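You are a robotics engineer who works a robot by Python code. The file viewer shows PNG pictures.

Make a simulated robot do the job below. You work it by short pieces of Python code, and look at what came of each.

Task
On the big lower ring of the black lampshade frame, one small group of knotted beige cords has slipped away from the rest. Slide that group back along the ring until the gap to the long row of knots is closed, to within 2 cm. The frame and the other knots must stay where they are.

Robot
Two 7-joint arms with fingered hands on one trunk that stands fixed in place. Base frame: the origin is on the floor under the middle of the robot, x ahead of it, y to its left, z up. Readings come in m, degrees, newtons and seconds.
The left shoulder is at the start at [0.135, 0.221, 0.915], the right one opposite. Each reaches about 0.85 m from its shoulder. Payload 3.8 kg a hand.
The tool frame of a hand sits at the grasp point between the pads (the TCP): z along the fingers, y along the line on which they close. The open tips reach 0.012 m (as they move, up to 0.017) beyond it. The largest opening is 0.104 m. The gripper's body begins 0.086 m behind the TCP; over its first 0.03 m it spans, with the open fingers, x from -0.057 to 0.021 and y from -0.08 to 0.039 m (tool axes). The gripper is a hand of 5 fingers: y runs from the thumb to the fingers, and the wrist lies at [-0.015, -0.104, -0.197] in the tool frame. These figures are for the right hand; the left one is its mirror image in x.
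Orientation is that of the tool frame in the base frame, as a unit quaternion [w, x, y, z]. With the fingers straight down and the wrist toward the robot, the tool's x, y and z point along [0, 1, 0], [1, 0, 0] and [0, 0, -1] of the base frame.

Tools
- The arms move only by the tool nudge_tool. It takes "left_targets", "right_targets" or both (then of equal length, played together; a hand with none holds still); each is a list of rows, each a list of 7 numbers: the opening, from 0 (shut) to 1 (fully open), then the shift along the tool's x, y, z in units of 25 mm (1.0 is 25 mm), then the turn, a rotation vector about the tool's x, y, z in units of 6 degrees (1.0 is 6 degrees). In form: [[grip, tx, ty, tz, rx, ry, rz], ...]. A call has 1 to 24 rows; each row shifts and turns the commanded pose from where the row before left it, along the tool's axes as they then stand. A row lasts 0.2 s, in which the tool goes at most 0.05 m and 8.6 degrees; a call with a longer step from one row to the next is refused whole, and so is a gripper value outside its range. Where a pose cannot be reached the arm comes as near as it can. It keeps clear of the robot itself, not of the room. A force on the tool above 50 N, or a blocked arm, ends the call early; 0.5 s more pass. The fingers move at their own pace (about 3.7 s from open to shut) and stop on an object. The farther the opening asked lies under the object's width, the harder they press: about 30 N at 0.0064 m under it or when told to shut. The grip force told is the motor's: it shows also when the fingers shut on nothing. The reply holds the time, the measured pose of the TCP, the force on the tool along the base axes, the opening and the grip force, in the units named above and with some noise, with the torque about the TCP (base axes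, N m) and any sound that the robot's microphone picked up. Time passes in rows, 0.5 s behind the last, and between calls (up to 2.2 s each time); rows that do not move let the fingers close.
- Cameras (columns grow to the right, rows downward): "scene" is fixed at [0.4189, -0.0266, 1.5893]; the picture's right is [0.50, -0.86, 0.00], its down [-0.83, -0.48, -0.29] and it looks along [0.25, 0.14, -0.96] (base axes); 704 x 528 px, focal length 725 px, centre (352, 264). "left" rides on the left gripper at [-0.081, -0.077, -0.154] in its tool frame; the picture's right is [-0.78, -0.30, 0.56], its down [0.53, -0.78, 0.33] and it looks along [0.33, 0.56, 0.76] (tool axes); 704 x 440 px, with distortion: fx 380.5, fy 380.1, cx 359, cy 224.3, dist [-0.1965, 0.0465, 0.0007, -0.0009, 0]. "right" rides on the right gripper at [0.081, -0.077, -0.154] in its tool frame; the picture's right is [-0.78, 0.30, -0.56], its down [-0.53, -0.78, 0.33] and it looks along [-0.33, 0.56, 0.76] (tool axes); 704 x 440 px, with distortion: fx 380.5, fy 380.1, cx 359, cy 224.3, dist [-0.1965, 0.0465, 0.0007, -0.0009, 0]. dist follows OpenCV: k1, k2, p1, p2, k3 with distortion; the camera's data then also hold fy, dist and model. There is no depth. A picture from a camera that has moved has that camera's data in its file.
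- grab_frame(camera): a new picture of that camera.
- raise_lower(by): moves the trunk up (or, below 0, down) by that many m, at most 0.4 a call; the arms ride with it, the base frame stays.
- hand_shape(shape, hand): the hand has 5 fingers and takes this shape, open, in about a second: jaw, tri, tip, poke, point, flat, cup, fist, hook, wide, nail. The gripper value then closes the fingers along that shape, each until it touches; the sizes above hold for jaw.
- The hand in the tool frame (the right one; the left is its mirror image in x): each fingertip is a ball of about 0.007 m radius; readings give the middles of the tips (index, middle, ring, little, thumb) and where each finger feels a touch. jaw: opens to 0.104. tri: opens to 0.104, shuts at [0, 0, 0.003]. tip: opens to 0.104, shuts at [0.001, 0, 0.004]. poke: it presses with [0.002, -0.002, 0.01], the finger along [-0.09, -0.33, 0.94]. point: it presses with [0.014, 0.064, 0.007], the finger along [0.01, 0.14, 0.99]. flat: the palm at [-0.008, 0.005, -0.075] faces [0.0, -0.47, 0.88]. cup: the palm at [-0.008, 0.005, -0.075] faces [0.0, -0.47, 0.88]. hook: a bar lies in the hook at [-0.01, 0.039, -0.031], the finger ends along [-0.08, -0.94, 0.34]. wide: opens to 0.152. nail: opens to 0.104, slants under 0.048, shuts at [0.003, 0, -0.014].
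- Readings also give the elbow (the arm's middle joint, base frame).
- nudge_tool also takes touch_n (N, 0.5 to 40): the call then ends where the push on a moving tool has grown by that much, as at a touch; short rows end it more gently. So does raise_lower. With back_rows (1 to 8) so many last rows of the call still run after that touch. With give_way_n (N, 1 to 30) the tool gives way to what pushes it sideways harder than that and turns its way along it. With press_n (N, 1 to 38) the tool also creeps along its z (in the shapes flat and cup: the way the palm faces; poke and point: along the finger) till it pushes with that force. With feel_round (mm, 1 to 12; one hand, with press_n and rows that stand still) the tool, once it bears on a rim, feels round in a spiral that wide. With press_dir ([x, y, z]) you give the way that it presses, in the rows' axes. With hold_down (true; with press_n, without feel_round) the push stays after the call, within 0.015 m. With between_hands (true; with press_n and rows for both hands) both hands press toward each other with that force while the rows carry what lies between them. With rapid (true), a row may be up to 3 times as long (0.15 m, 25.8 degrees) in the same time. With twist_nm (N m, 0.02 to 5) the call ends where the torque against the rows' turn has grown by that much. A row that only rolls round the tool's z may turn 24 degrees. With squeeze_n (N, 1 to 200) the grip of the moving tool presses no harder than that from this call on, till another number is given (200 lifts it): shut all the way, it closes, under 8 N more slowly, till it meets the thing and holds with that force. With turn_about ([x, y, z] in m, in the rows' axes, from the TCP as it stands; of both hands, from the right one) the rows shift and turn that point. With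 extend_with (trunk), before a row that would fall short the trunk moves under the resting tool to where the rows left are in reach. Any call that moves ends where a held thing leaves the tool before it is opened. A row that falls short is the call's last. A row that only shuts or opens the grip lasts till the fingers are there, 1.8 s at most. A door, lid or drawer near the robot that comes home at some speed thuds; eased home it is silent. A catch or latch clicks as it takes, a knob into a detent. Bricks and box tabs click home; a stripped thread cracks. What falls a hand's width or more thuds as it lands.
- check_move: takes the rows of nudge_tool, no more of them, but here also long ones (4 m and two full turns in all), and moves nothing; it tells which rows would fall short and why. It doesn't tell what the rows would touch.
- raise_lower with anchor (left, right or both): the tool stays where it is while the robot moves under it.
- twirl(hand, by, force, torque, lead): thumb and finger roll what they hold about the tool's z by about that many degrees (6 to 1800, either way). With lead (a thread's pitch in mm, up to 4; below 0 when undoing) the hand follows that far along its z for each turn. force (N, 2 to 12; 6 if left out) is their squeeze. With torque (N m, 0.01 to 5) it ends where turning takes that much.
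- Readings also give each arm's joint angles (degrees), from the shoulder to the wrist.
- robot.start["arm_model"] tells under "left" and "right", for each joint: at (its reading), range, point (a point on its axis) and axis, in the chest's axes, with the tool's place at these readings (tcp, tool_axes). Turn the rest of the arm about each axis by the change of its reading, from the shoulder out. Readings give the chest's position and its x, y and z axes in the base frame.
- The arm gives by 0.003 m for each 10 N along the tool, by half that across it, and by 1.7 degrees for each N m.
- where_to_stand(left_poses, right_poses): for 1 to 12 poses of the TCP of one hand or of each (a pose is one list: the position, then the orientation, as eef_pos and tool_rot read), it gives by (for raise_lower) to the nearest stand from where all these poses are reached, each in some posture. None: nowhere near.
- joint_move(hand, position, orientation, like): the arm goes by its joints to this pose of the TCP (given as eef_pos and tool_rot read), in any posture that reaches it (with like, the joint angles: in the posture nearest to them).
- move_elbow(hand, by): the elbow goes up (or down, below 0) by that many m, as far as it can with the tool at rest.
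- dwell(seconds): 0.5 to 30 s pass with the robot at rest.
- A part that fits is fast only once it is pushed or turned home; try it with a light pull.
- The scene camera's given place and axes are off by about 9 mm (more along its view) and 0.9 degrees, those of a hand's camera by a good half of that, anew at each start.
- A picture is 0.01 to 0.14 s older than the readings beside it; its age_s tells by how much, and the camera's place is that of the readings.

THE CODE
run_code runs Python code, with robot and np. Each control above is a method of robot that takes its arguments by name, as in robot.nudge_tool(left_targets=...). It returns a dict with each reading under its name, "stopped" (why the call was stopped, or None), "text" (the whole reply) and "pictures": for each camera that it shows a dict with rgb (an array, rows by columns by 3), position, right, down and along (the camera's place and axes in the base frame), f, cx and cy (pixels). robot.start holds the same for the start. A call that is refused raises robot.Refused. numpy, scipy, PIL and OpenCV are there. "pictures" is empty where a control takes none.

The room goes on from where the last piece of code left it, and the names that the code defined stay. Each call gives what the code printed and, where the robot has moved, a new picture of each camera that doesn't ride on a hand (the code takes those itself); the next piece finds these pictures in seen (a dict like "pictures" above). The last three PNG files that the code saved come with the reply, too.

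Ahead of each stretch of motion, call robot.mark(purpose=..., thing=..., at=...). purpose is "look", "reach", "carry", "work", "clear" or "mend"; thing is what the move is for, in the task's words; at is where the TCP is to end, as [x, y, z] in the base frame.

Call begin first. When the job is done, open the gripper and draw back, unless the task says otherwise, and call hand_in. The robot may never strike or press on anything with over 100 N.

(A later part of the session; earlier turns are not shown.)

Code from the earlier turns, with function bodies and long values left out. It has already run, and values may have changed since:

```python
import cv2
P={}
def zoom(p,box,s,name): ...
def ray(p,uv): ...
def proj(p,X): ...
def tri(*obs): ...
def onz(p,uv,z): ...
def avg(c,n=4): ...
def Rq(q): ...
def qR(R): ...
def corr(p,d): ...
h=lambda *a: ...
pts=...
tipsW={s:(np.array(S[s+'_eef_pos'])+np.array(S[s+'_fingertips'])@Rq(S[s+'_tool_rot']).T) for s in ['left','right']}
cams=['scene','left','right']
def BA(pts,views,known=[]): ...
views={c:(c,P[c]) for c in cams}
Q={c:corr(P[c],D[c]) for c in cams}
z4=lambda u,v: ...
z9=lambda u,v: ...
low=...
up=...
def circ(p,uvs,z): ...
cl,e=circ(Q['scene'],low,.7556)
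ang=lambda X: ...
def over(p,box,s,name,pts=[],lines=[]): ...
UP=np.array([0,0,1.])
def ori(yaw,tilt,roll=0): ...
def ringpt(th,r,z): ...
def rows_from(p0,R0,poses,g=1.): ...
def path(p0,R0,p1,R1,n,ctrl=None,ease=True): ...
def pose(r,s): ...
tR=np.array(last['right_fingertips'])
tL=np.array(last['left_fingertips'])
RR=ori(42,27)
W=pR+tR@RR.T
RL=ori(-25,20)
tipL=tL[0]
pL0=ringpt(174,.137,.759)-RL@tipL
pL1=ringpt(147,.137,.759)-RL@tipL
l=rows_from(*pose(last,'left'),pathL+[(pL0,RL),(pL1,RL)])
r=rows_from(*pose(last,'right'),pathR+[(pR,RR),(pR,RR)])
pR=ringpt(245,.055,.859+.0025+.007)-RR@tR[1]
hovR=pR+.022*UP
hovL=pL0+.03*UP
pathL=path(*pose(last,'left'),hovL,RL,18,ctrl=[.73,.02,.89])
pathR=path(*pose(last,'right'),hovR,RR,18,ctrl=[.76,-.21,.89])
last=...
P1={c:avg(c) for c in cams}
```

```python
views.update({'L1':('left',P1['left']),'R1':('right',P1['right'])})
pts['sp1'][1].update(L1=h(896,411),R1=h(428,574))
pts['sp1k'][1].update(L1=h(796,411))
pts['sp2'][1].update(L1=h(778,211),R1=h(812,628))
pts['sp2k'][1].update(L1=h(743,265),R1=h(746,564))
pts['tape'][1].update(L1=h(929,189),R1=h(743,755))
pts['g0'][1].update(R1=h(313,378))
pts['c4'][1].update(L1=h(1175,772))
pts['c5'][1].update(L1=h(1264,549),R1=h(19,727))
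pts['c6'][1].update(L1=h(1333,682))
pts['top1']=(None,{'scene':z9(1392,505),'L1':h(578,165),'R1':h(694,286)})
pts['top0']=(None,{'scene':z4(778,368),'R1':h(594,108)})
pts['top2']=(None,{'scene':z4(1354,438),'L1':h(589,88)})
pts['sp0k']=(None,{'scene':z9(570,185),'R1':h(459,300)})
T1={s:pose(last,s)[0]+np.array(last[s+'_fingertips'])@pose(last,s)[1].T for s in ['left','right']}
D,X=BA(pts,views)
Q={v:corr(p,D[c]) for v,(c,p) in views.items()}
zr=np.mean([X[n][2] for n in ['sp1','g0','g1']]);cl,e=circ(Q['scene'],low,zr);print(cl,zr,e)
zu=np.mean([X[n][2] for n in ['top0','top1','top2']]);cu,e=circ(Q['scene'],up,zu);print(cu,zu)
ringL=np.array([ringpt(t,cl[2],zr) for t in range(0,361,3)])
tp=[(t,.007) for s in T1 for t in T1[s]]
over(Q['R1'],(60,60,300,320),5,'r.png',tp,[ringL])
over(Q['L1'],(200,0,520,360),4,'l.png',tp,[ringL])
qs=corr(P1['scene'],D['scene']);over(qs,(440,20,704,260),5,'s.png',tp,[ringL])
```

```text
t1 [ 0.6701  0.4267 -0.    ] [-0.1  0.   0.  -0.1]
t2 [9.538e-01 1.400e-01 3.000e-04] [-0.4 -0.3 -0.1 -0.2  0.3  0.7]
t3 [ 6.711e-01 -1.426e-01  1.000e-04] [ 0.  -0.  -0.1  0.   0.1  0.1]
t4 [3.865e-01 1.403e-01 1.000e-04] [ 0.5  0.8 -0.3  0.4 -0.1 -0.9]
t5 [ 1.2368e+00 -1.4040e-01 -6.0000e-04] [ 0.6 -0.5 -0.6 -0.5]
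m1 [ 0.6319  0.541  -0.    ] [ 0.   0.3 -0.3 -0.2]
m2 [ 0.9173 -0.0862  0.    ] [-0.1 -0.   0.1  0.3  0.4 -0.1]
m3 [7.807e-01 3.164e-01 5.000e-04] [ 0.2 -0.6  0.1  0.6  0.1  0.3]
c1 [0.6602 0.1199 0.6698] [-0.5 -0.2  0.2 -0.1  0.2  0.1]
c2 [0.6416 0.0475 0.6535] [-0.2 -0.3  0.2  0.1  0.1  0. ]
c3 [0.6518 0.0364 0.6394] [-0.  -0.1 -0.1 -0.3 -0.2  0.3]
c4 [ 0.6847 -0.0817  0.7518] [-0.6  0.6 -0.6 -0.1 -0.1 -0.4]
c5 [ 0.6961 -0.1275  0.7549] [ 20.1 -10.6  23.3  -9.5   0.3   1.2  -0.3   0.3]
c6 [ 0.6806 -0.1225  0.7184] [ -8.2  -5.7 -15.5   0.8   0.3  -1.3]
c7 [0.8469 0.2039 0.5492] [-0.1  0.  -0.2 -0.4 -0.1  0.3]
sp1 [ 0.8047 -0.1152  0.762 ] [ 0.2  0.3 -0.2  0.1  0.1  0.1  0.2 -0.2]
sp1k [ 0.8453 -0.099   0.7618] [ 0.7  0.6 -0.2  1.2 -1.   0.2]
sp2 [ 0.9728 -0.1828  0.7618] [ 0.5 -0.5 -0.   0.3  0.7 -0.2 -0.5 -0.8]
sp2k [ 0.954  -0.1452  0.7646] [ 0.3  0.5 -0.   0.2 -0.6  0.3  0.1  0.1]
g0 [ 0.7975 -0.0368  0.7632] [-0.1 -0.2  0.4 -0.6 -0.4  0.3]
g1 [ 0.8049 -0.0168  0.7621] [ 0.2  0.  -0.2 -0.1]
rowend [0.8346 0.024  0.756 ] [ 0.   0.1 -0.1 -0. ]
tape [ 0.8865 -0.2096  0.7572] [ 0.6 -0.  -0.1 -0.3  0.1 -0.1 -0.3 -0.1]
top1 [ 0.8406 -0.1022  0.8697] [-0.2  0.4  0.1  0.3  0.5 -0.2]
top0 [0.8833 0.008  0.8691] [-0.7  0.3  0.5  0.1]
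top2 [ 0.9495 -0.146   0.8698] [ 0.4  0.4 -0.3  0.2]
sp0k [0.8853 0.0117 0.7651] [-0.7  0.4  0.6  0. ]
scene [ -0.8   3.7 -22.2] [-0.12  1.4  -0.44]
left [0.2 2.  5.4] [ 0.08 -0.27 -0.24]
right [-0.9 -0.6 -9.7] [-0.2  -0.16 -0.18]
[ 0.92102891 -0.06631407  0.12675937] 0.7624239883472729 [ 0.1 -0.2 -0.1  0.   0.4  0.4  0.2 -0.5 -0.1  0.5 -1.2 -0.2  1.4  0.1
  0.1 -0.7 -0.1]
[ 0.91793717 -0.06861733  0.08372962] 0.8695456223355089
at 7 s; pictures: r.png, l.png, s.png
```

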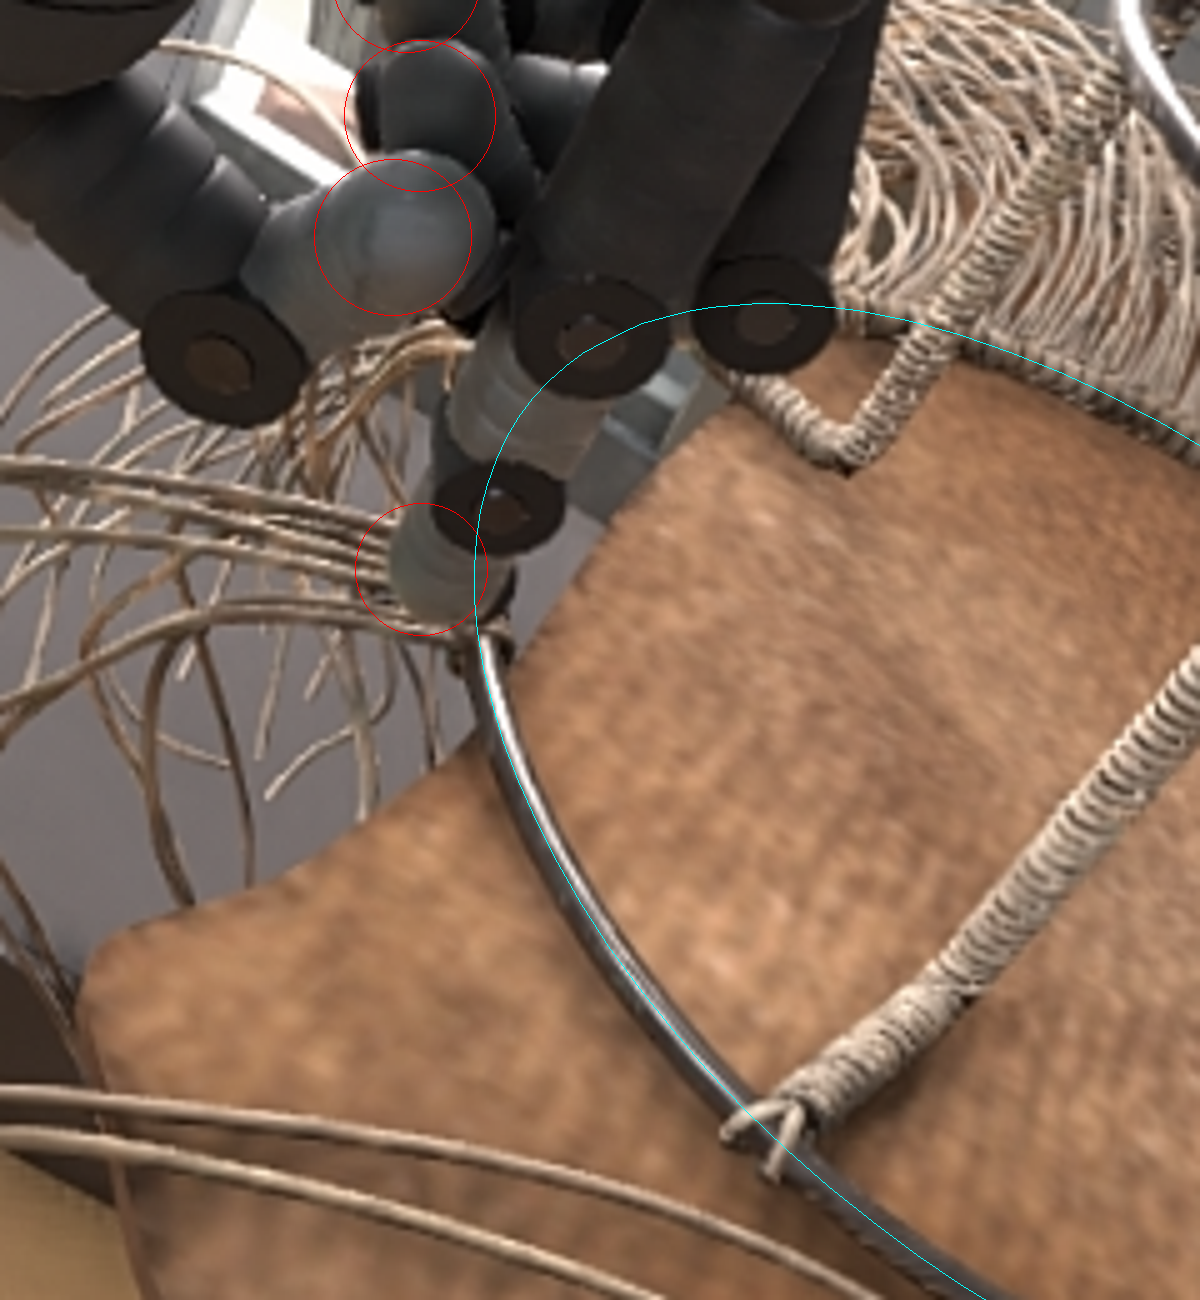

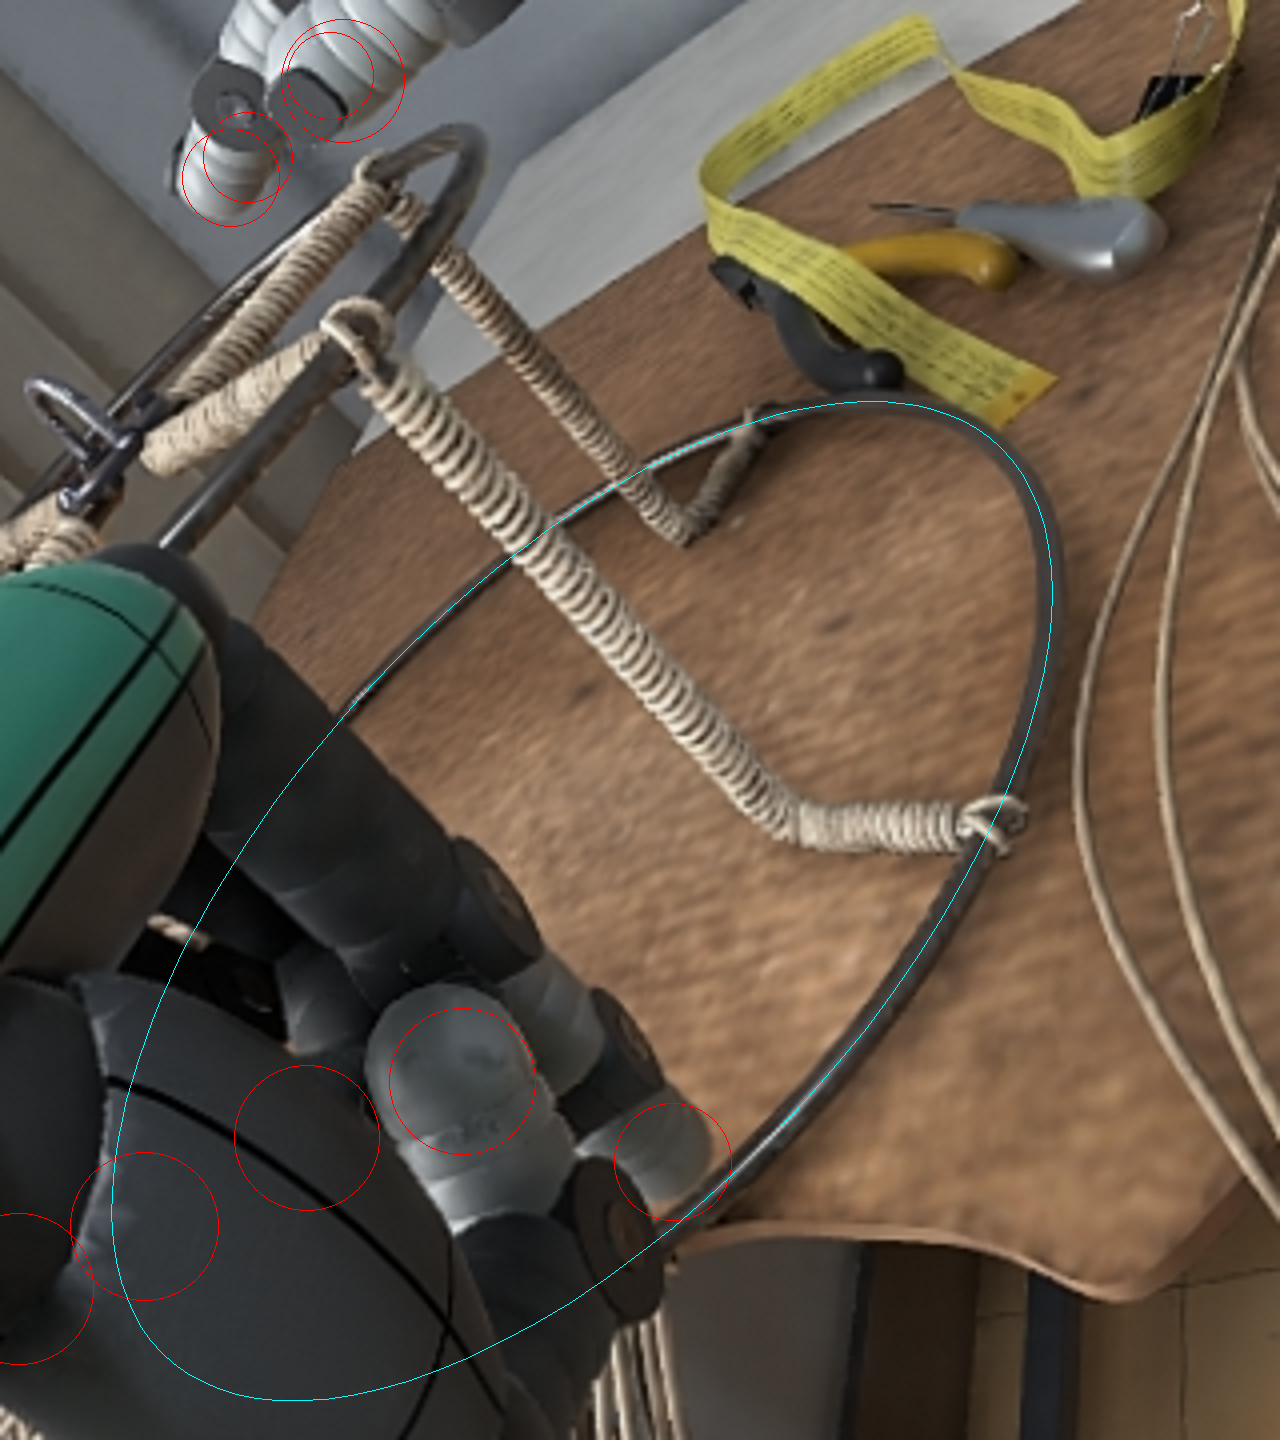

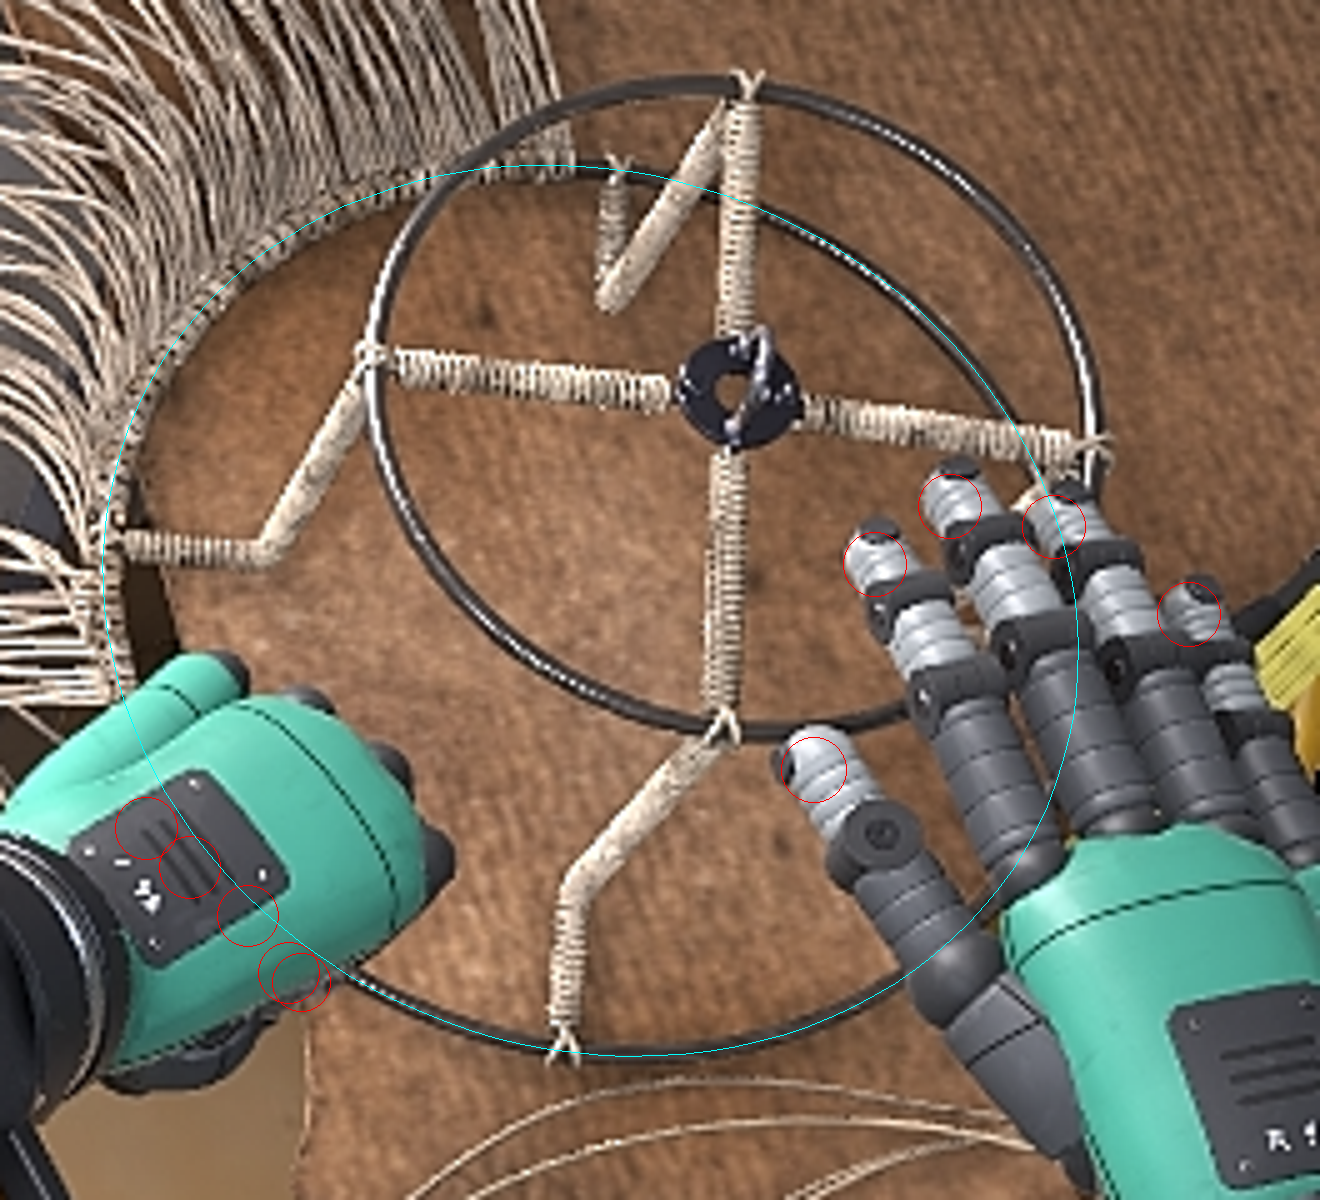

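```python
pts.pop('c5');pts.pop('c6');pts.pop('rowend')
A=np.array
known=[('R1',T1['left'][0],A([149,173.6]),1.5),('R1',T1['left'][4],A([142,106]),2.5),
('L1',T1['left'][0],A([365,286.3]),1.5),('L1',T1['right'][0],A([257,43.8]),2),('L1',T1['left'][4],A([312.5,265.5]),3),
('left',tipsW['left'][1],A([470,286])/4+[200,140],2),('left',tipsW['left'][2],A([370,332])/4+[200,140],2),('left',tipsW['left'][4],A([815,1095])/4+[200,140],3),
('right',tipsW['right'][1],A([610,303])/4+[250,140],2),('right',tipsW['right'][2],A([706,352])/4+[250,140],2),('right',tipsW['right'][4],A([290,1060])/4+[250,140],3)]
known+=[('scene',T1['right'][i],A(u)/5+[440,20],1.5) for i,u in enumerate([(875,558),(952,500),(1060,520),(1193,610),(815,762)])]
D,X=BA(pts,views,known)
Q={v:corr(p,D[c]) for v,(c,p) in views.items()}
zr=np.mean([X[n][2] for n in ['sp1','g0','g1']]);cl,e=circ(Q['scene'],low,zr);print(cl,zr,e)
zu=np.mean([X[n][2] for n in ['top0','top1','top2']]);cu,e=circ(Q['scene'],up,zu);print(cu,zu)
print('index tip seen',tri((Q['R1'],(149,173.6)),(Q['L1'],(365,286.3))),'read',T1['left'][0])
print(ang(X['g0']),ang(X['g1']),ang(onz(Q['scene'],z9(313,452),zr)))
print(T1['right'].round(4))
for uv in [z9(560,868),z9(500,895),z9(400,940)]: W=onz(Q['scene'],uv,zr+.004);print('cord edge',ang(W),np.hypot(*(W[:2]-cl[:2])))
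zoom(P1['right'],(60,130,200,240),10,'r.png')
```

```text
t1 [ 0.6689  0.4248 -0.    ] [-0.1 -0.   0.1 -0.1]
t2 [9.519e-01 1.381e-01 3.000e-04] [-0.3 -0.2 -0.2 -0.2  0.3  0.6]
t3 [ 6.691e-01 -1.437e-01  1.000e-04] [-0.1 -0.  -0.2 -0.   0.1  0.2]
t4 [3.855e-01 1.394e-01 1.000e-04] [ 0.5  0.7 -0.2  0.3 -0.1 -0.7]
t5 [ 1.2339e+00 -1.4270e-01 -6.0000e-04] [ 0.6 -0.4 -0.6 -0.5]
m1 [0.6309 0.539  0.    ] [ 0.   0.2 -0.3 -0.1]
m2 [ 0.9151 -0.0878  0.    ] [-0.1  0.   0.1  0.2  0.4 -0.2]
m3 [7.793e-01 3.144e-01 4.000e-04] [ 0.3 -0.6  0.1  0.6 -0.   0.3]
c1 [0.6586 0.1193 0.6692] [-0.3 -0.2  0.1 -0.1  0.   0.1]
c2 [0.6398 0.0471 0.6534] [-0.1 -0.3  0.2  0.   0.   0.1]
c3 [0.6499 0.0361 0.6394] [-0.  -0.1 -0.1 -0.4 -0.3  0.3]
c4 [ 0.6843 -0.0815  0.7494] [-0.5 -0.2 -0.3 -0.   0.1 -0.2]
c7 [0.8453 0.2028 0.5483] [ 0.1  0.1 -0.3 -0.3 -0.2  0.2]
sp1 [ 0.803  -0.1151  0.7611] [ 0.1 -0.1 -0.  -0.2  0.3  0.1  0.1 -0.1]
sp1k [ 0.8432 -0.099   0.761 ] [ 0.5  0.5 -0.   1.  -0.9  0.2]
sp2 [ 0.9709 -0.1828  0.7606] [ 0.2 -0.5  0.   0.2  0.8 -0.2 -0.3 -0.6]
sp2k [ 0.952  -0.1453  0.7635] [ 0.1  0.5  0.1  0.1 -0.6  0.3  0.2  0.2]
g0 [ 0.7962 -0.0368  0.7619] [ 0.  -0.5  0.6 -0.7 -0.7  0.4]
g1 [ 0.8032 -0.0169  0.7608] [ 0.1  0.  -0.1 -0. ]
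tape [ 0.8844 -0.2093  0.7562] [ 0.1 -0.2 -0.  -0.5  0.2 -0.1 -0.2  0.1]
top1 [ 0.8389 -0.1022  0.8681] [-0.3  0.5  0.2  0.3  0.6 -0.2]
top0 [0.882  0.0078 0.8672] [-0.6  0.3  0.4  0.1]
top2 [ 0.948  -0.1462  0.8682] [ 0.4  0.4 -0.3  0.2]
sp0k [0.8839 0.0113 0.7637] [-0.5  0.3  0.4  0. ]
known R1 [-2.3 -1.2]
known R1 [-0.5 -0.4]
known L1 [0.7 2. ]
known L1 [-1.6 -0.9]
known L1 [-0.2  1.9]
known left [-0.1 -1.9]
known left [ 0.5 -1.7]
known left [ 1.8 -4.6]
known right [-1.7  1.1]
known right [-2.   1.4]
known right [-0.1 -3. ]
known scene [ 1.1 -0.5]
known scene [ 0.6 -0.5]
known scene [-0.2 -0.4]
known scene [ 0.2 -0.9]
known scene [ 1.  -0.1]
scene [ -3.1   4.8 -21. ] [-0.16  1.5  -0.41]
left [1.2 3.4 5.9] [ 0.16 -0.18 -0.18]
right [-3.3 -0.3 -9.2] [-0.33 -0.05 -0.15]
[ 0.91922004 -0.06663278  0.12674831] 0.7612680806799825 [ 0.1 -0.1 -0.1  0.   0.4  0.4  0.2 -0.5 -0.2  0.4 -1.2 -0.1  1.4  0.1
  0.1 -0.7 -0.2]
[ 0.91645259 -0.0687959   0.08377432] 0.8678568726195106
index tip seen (array([ 0.77638579, -0.05030205,  0.78852489]), [np.float64(0.00015784116628100677), np.float64(0.00015784116628110996)]) read [ 0.77489812 -0.04986443  0.7887843 ]
166.37812036989473 156.81276819086443 134.83437542480877
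[[ 0.881  -0.1118  0.8932]
 [ 0.9031 -0.1204  0.8926]
 [ 0.9107 -0.1424  0.8923]
 [ 0.9077 -0.1771  0.8906]
 [ 0.8283 -0.1206  0.8948]]
cord edge 166.56190103588497 0.13310804165964388
cord edge 165.19878380473588 0.14203131379901604
cord edge 163.28022192036897 0.15699351391266725
at 7 s; pictures: r.png
```

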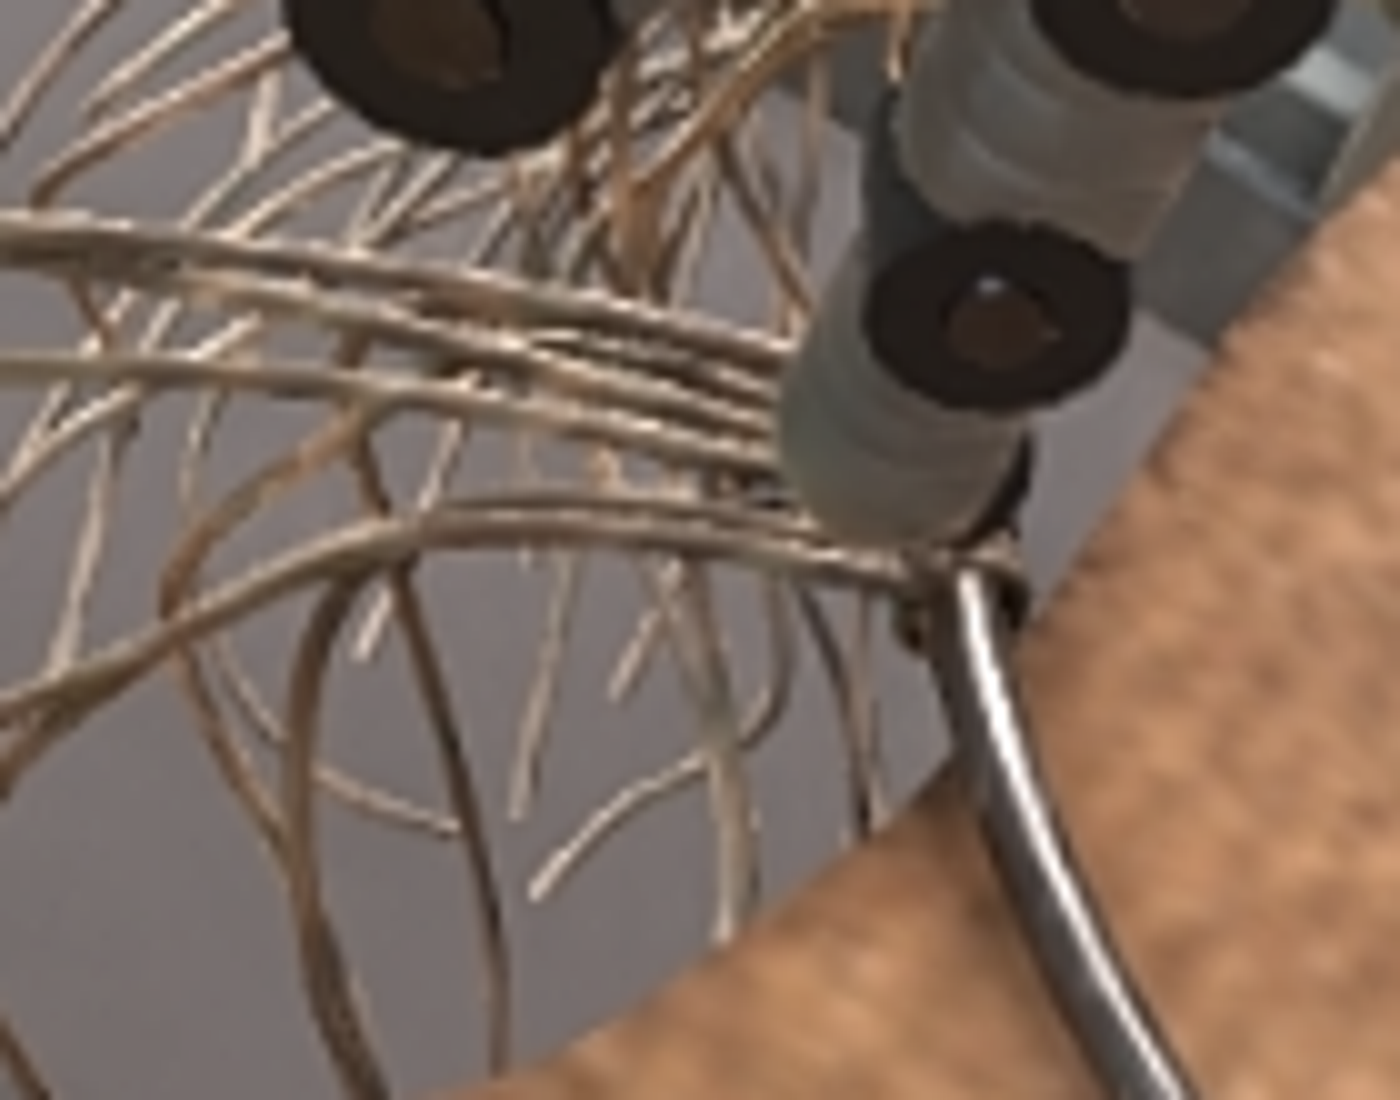

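```python
p,R=pose(last,'right')
robot.mark(purpose='work',thing='black lampshade frame (hold it steady)',at=(p-.015*UP).tolist())
last=robot.nudge_tool(right_targets=[[1,0,0,0,0,0,0]]*9,press_n=5,hold_down=True)
print(last['text'])
P2={c:avg(c) for c in cams}
for c in ['left','right']: zoom(P2[c],(0,0,704,440),2,c[0]+'.png')
def shift(p0,p1,uv,w=9,m=12):
    u,v=map(int,uv);g=lambda p:cv2.cvtColor(p['rgb'],cv2.COLOR_RGB2GRAY).astype(np.float32)
    t=cv2.resize(g(p0)[v-w:v+w,u-w:u+w],None,fx=5,fy=5,interpolation=cv2.INTER_CUBIC)
    s=cv2.resize(g(p1)[v-w-m:v+w+m,u-w-m:u+w+m],None,fx=5,fy=5,interpolation=cv2.INTER_CUBIC)
    _,mx,_,loc=cv2.minMaxLoc(cv2.matchTemplate(s,t,cv2.TM_CCOEFF_NORMED));return (np.array(loc)/5-m).round(1).tolist(),round(mx,2)
marks={'sp1':(553,229),'hub':(588,98),'top3':(589,38),'sp0k':(493,130),'sp0':(462,129),'rowfar':(552,52)}
def framechk(p): print({k:shift(P['scene'],p,uv) for k,uv in marks.items()})
framechk(P2['scene'])
```

```text
time_s: 9.0
left_eef_pos: [0.7756, -0.0472, 0.791]
left_tool_rot: [0.145, 0.83, 0.531, 0.091]
left_contact_force: [-0.3, -0.2, 0.7]
left_mean force: [-0.01, -0.03, -0.13]
left_ft_torque: [-0.01, 0.0, 0.0]
left_grip_width: 0.0001
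left_grip_force: 0.0
left_shape: poke
left_fingertips: [[-0.0029, 0.0, 0.003], [0.0092, -0.0026, -0.047], [0.0248, -0.0064, -0.0553], [0.0368, -0.0089, -0.0619], [-0.0062, -0.0031, -0.041]]
left_joint angles: [100.1, 14.2, -60.4, 74.5, 39.8, -58.2, 30.7]
left_elbow: [0.4179, 0.2684, 0.8457]
right_eef_pos: [0.8324, -0.1692, 0.8071]
right_tool_rot: [0.094, 0.397, 0.887, 0.215]
right_contact_force: [-0.3, 0.1, 0.7]
right_mean force: [-0.04, 0.02, 0.06]
right_still pressing with: 5
right_ft_torque: [-0.04, -0.01, 0.01]
right_grip_width: 0.0963
right_grip_force: 0.1
right_shape: flat
right_fingertips: [[0.0117, 0.0963, -0.025], [-0.0094, 0.1056, -0.0196], [-0.0309, 0.0975, -0.0235], [-0.054, 0.0742, -0.0349], [0.0403, 0.0568, -0.0469]]
right_joint angles: [95.4, 27.0, -36.1, 54.8, 81.7, -55.7, -36.4]
right_elbow: [0.3946, -0.3383, 0.8415]
right joints allow a turn about the tool's z of: [130.0, -20.0]
trunk travel left (down, up): [-0.034, 0.423]
chest position: [0.1, -0.0002, 0.9317]
chest axes: [[0.8943, 0.0, -0.4475], [0.0, 1.0, 0.0001], [0.4475, -0.0001, 0.8943]]
{'sp1': ([0.0, 0.0], 0.99), 'hub': ([0.0, 0.0], 0.99), 'top3': ([0.0, 0.0], 1.0), 'sp0k': ([0.0, 0.0], 1.0), 'sp0': ([0.0, 0.0], 0.99), 'rowfar': ([0.0, 0.0], 0.99)}
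at 9 s; pictures: scene, l.png, r.png
```

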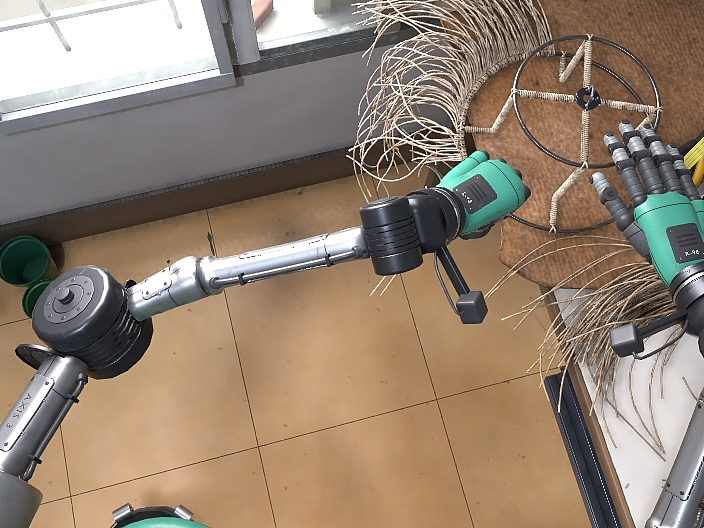

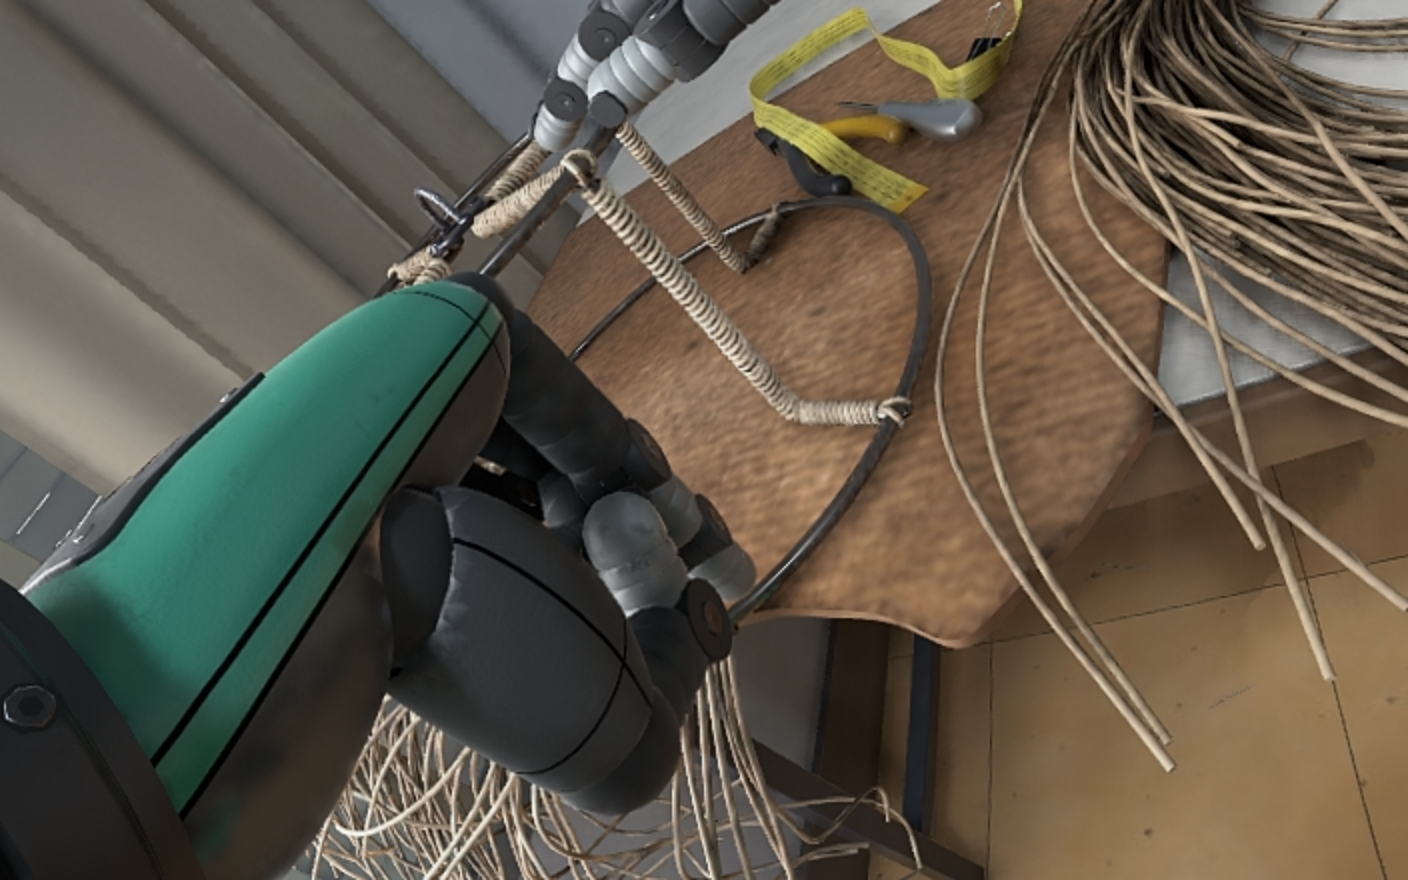

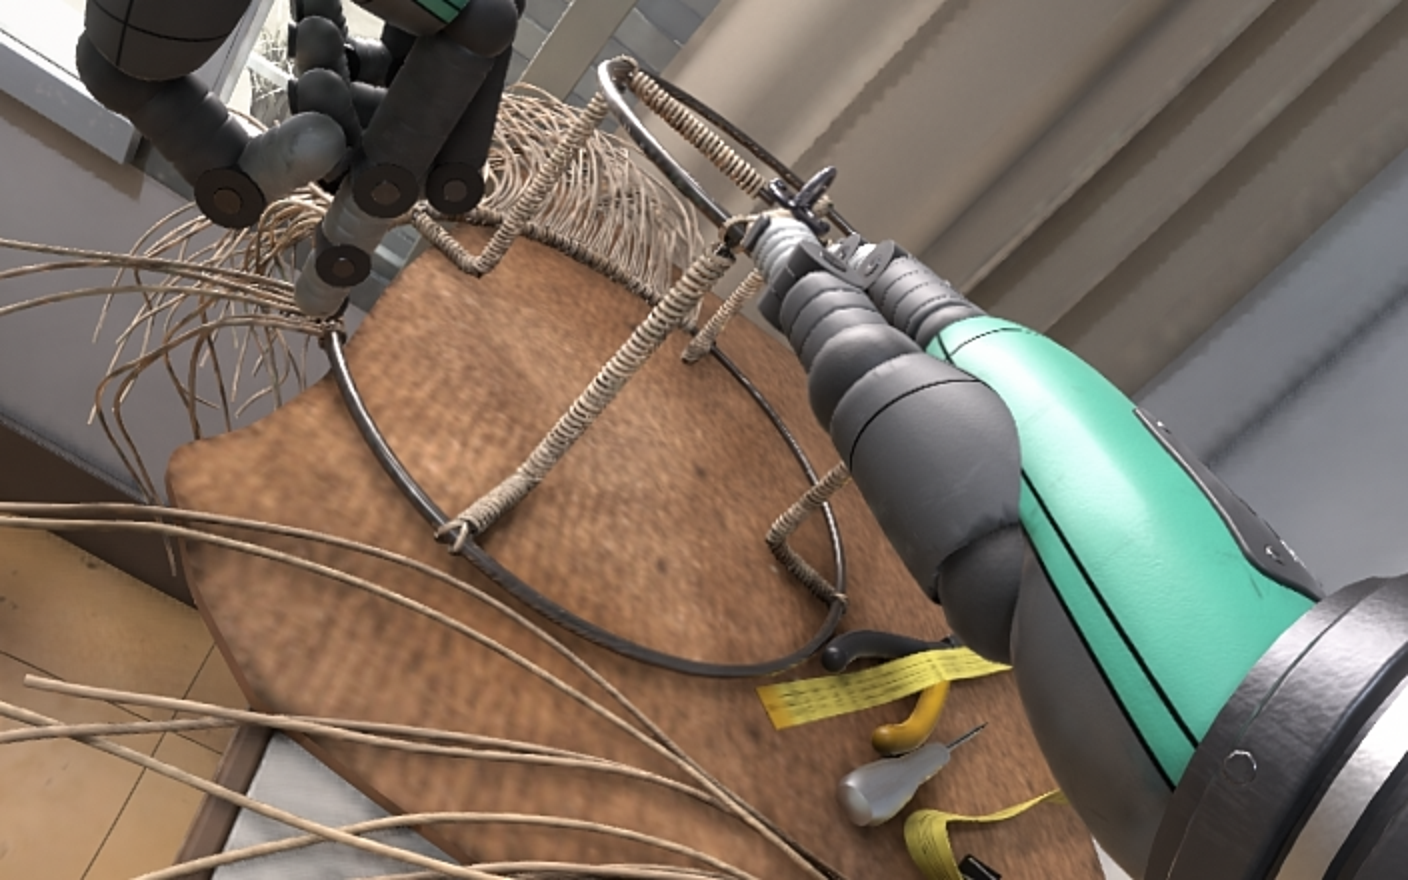

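```python
tipL=np.array(last['left_fingertips'][0])
rF=cl[2]+.009; zF=zr+.004
def Lpose(th,r=None,z=None):
    return ringpt(th,r or rF,z or zF)-RL@tipL,RL
p,R=pose(last,'left');g=Lpose(173)[0]
robot.mark(purpose='reach',thing='small group of knotted beige cords',at=g.tolist())
last=robot.nudge_tool(left_targets=rows_from(p,R,path(p,R,g,RL,6,ctrl=g+.014*UP)),touch_n=3)
print(last['text'],g)
def tipinfo():
    p,R=pose(last,'left');t=p+R@np.array(last['left_fingertips'][0]);print('tip',t.round(4),'th',ang(t).round(1),'dr',(np.hypot(*(t[:2]-cl[:2]))-cl[2]).round(4),'dz',(t[2]-zr).round(4))
tipinfo()
P3={c:avg(c) for c in cams}
zoom(P3['left'],(200,0,560,440),3,'l.png');zoom(P3['right'],(40,60,300,300),5,'r.png')
framechk(P3['scene'])
```

```text
time_s: 10.9
left_eef_pos: [0.7839, -0.0464, 0.7676]
left_tool_rot: [0.146, 0.833, 0.526, 0.095]
left_contact_force: [0.0, 0.3, -0.5]
left_ft_torque: [0.02, 0.02, 0.02]
left_grip_width: 0.0001
left_grip_force: 0.2
left_shape: poke
left_fingertips: [[-0.0029, 0.0, 0.003], [0.0092, -0.0026, -0.047], [0.0248, -0.0064, -0.0553], [0.0368, -0.0089, -0.0619], [-0.0062, -0.0031, -0.041]]
left_joint angles: [98.4, 13.4, -61.0, 71.6, 39.0, -54.7, 29.2]
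left_elbow: [0.4149, 0.263, 0.8356]
right_eef_pos: [0.8314, -0.1695, 0.8014]
right_tool_rot: [0.099, 0.395, 0.887, 0.216]
right_contact_force: [0.6, 1.0, 3.7]
right_still pressing with: 5
right_ft_torque: [0.0, -0.21, 0.05]
right_grip_width: 0.0963
right_grip_force: 0.0
right_shape: flat
right_fingertips: [[0.0117, 0.0963, -0.025], [-0.0094, 0.1056, -0.0196], [-0.0336, 0.0998, -0.0261], [-0.0554, 0.075, -0.0347], [0.0403, 0.0568, -0.0469]]
right_touch: [-, -, [-0.0341, 0.0903, -0.0293], -, -]
right_joint angles: [94.2, 27.3, -35.8, 55.6, 81.8, -54.9, -37.0]
right_elbow: [0.3928, -0.3387, 0.8346]
left joints allow a turn about the tool's z of: [60.0, -80.0]
trunk travel left (down, up): [-0.034, 0.423]
chest position: [0.0996, 0.0001, 0.9318]
chest axes: [[0.8945, 0.0, -0.447], [0.0, 1.0, -0.0002], [0.447, 0.0002, 0.8945]] [ 0.78477924 -0.0470273   0.76808716]
tip [ 0.7836 -0.0494  0.7648] th 172.8 dr 0.01 dz 0.0035
{'sp1': ([-0.2, 0.0], 0.95), 'hub': ([0.4, 0.2], 0.88), 'top3': ([0.2, 0.0], 0.92), 'sp0k': ([0.0, -0.2], 0.92), 'sp0': ([0.0, -0.2], 0.91), 'rowfar': ([0.0, 0.0], 0.88)}
at 11 s; pictures: scene, l.png, r.png
```

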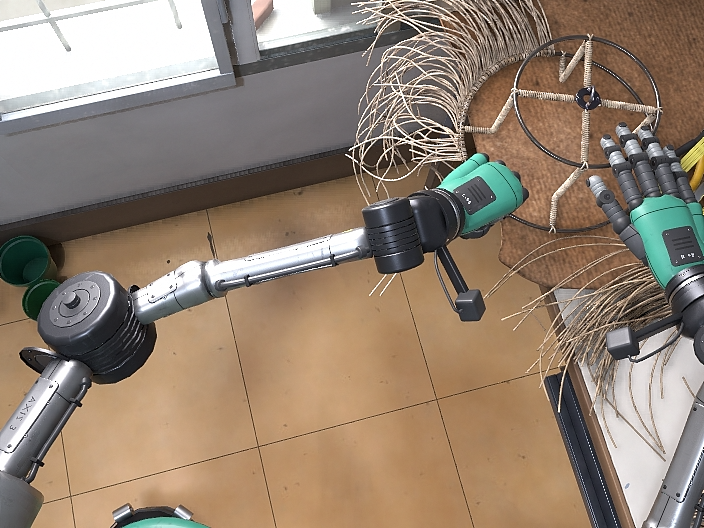

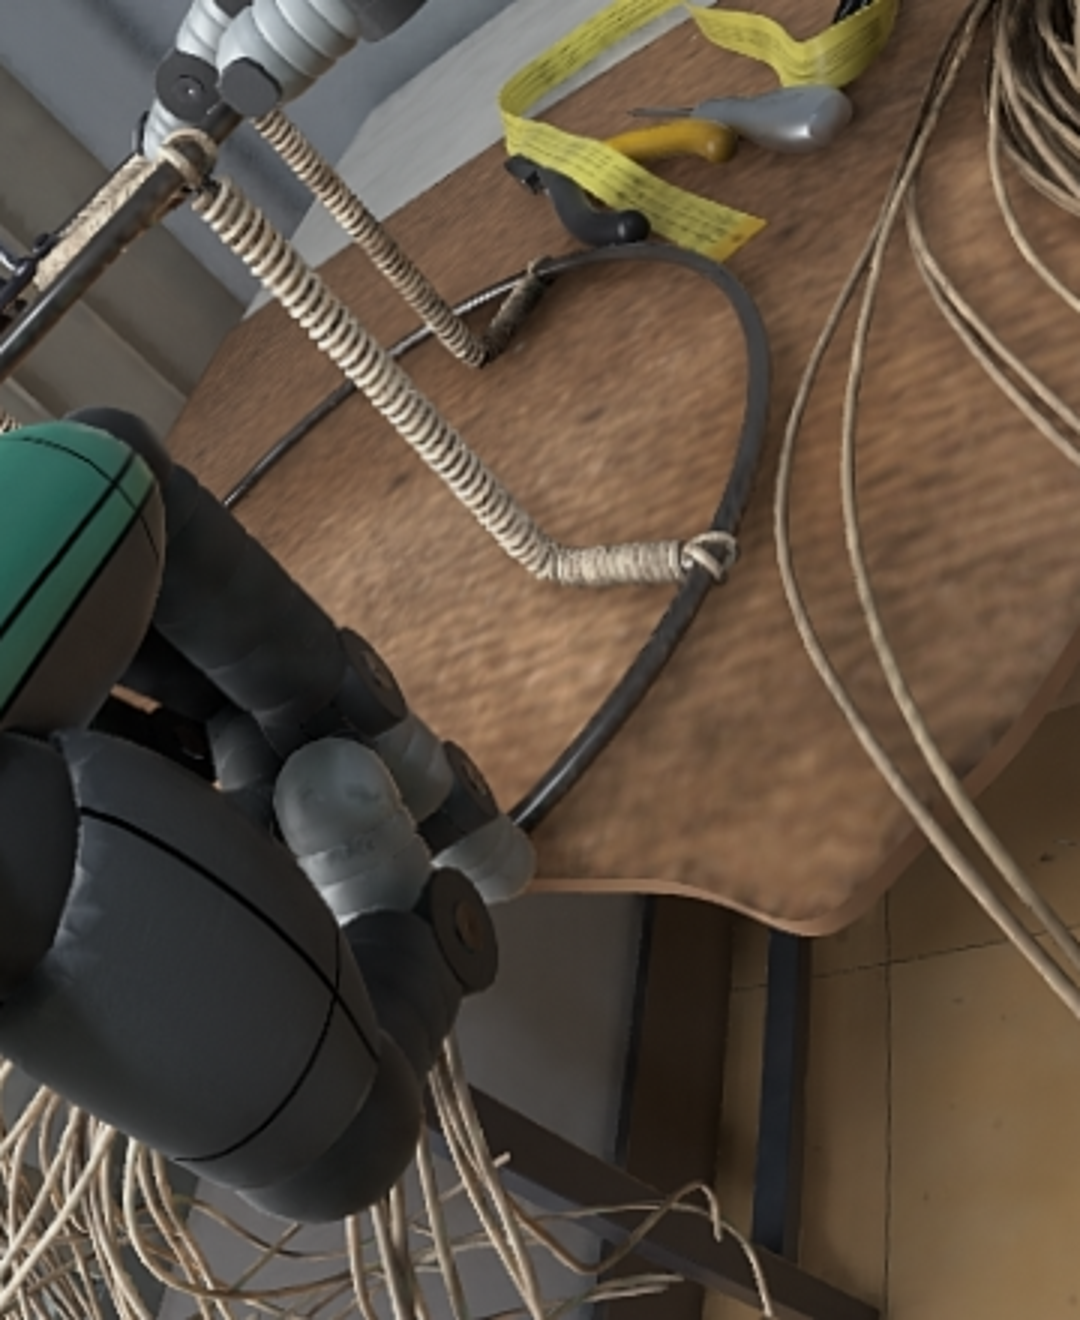

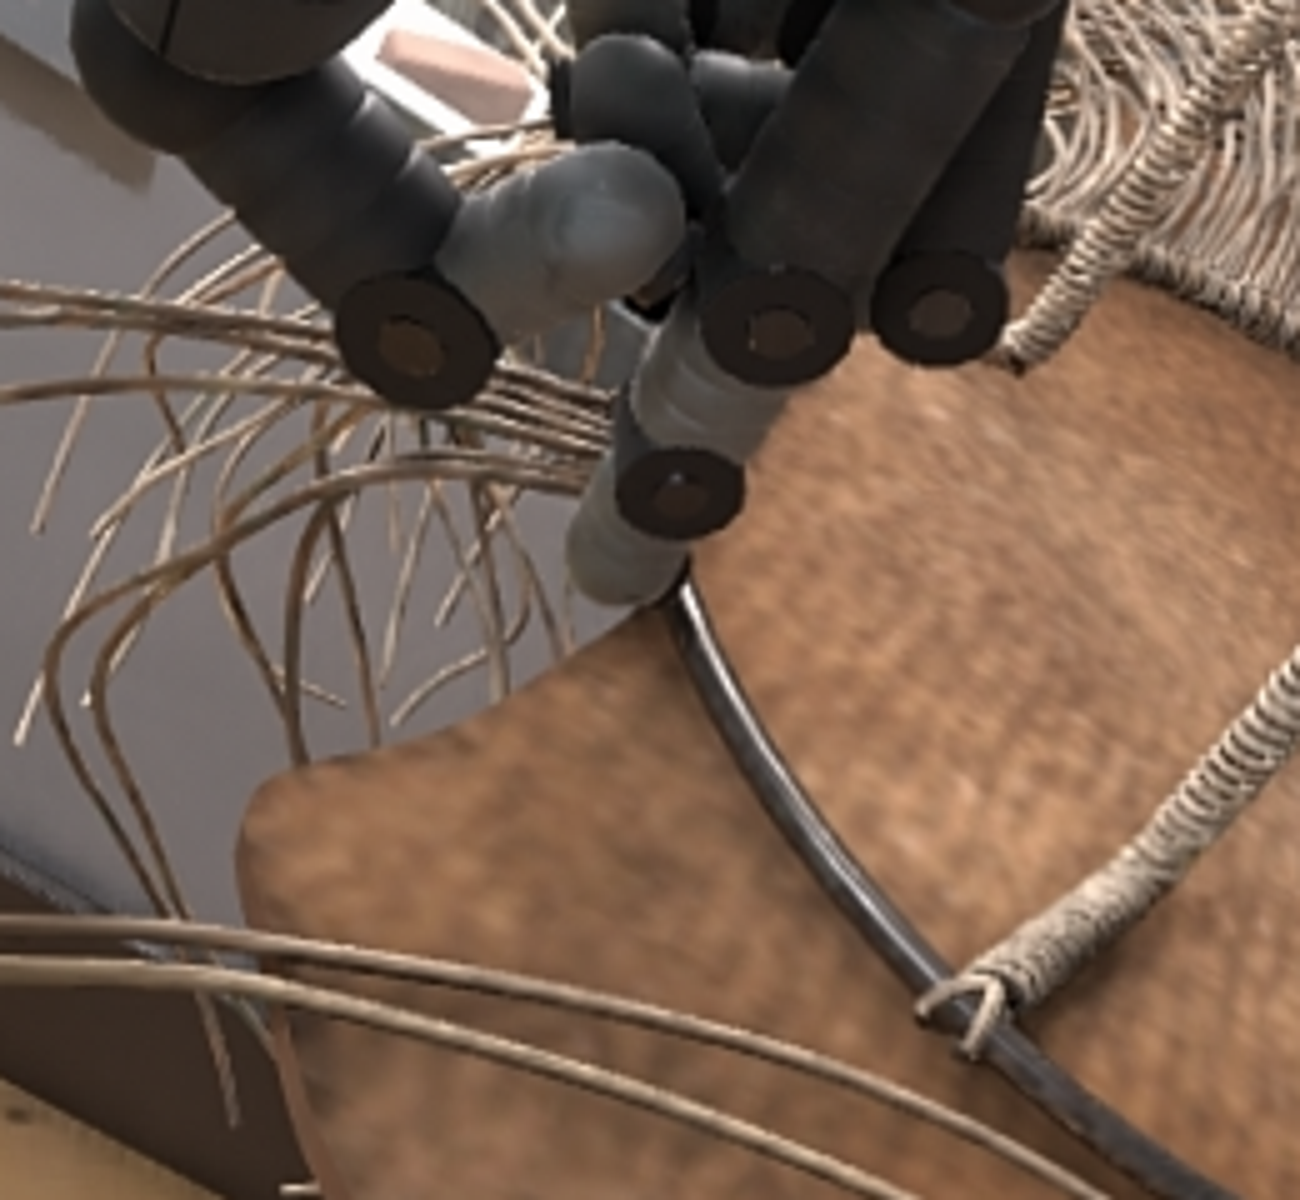

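```python
p,R=pose(last,'left')
robot.mark(purpose='work',thing='small group of knotted beige cords (slide along the lower ring)',at=Lpose(148)[0].tolist())
last=robot.nudge_tool(left_targets=rows_from(p,R,[Lpose(t) for t in np.linspace(171.3,162,7)]),touch_n=5)
print(last['text']);tipinfo()
P4={c:avg(c) for c in cams}
zoom(P4['left'],(200,0,560,440),3,'l.png');zoom(P4['right'],(40,60,300,300),5,'r.png')
framechk(P4['scene'])
```

```text
time_s: 14.1
left_eef_pos: [0.7915, -0.0222, 0.7688]
left_tool_rot: [0.151, 0.829, 0.531, 0.092]
left_contact_force: [-1.0, 0.9, 1.3]
left_ft_torque: [-0.01, 0.01, 0.01]
left_grip_width: 0.0001
left_grip_force: 0.2
left_shape: poke
left_fingertips: [[-0.003, -0.001, 0.0031], [0.0092, -0.0026, -0.047], [0.0248, -0.0064, -0.0553], [0.0368, -0.0089, -0.0619], [-0.0062, -0.0031, -0.041]]
left_joint angles: [97.6, 16.1, -59.5, 72.2, 40.9, -53.8, 27.1]
left_elbow: [0.41, 0.2757, 0.837]
right_eef_pos: [0.8322, -0.1697, 0.8021]
right_tool_rot: [0.101, 0.394, 0.887, 0.219]
right_contact_force: [-0.2, 0.9, 5.4]
right_still pressing with: 5
right_ft_torque: [0.02, -0.25, 0.04]
right_grip_width: 0.0963
right_grip_force: 0.0
right_shape: flat
right_fingertips: [[0.0117, 0.0963, -0.025], [-0.0094, 0.1056, -0.0196], [-0.0331, 0.0982, -0.0235], [-0.055, 0.0741, -0.0339], [0.0403, 0.0568, -0.0469]]
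right_touch: [-, -, [-0.0347, 0.0893, -0.0276], -, -]
right_joint angles: [94.1, 27.3, -35.7, 55.8, 81.9, -54.7, -37.2]
right_elbow: [0.3911, -0.34, 0.8369]
left joints allow a turn about the tool's z of: [60.0, -90.0]
trunk travel left (down, up): [-0.034, 0.423]
chest position: [0.0995, -0.0004, 0.9309]
chest axes: [[0.8947, 0.0, -0.4466], [-0.0002, 1.0, -0.0004], [0.4466, 0.0004, 0.8947]]
tip [ 0.7904 -0.025   0.7656] th 162.1 dr 0.0087 dz 0.0043
{'sp1': ([-1.2, -0.4], 0.85), 'hub': ([0.8, -0.2], 0.87), 'top3': ([2.0, 0.0], 0.89), 'sp0k': ([0.4, -1.0], 0.86), 'sp0': ([0.8, -2.0], 0.86), 'rowfar': ([2.0, -0.2], 0.69)}
at 14 s; pictures: scene, l.png, r.png
```

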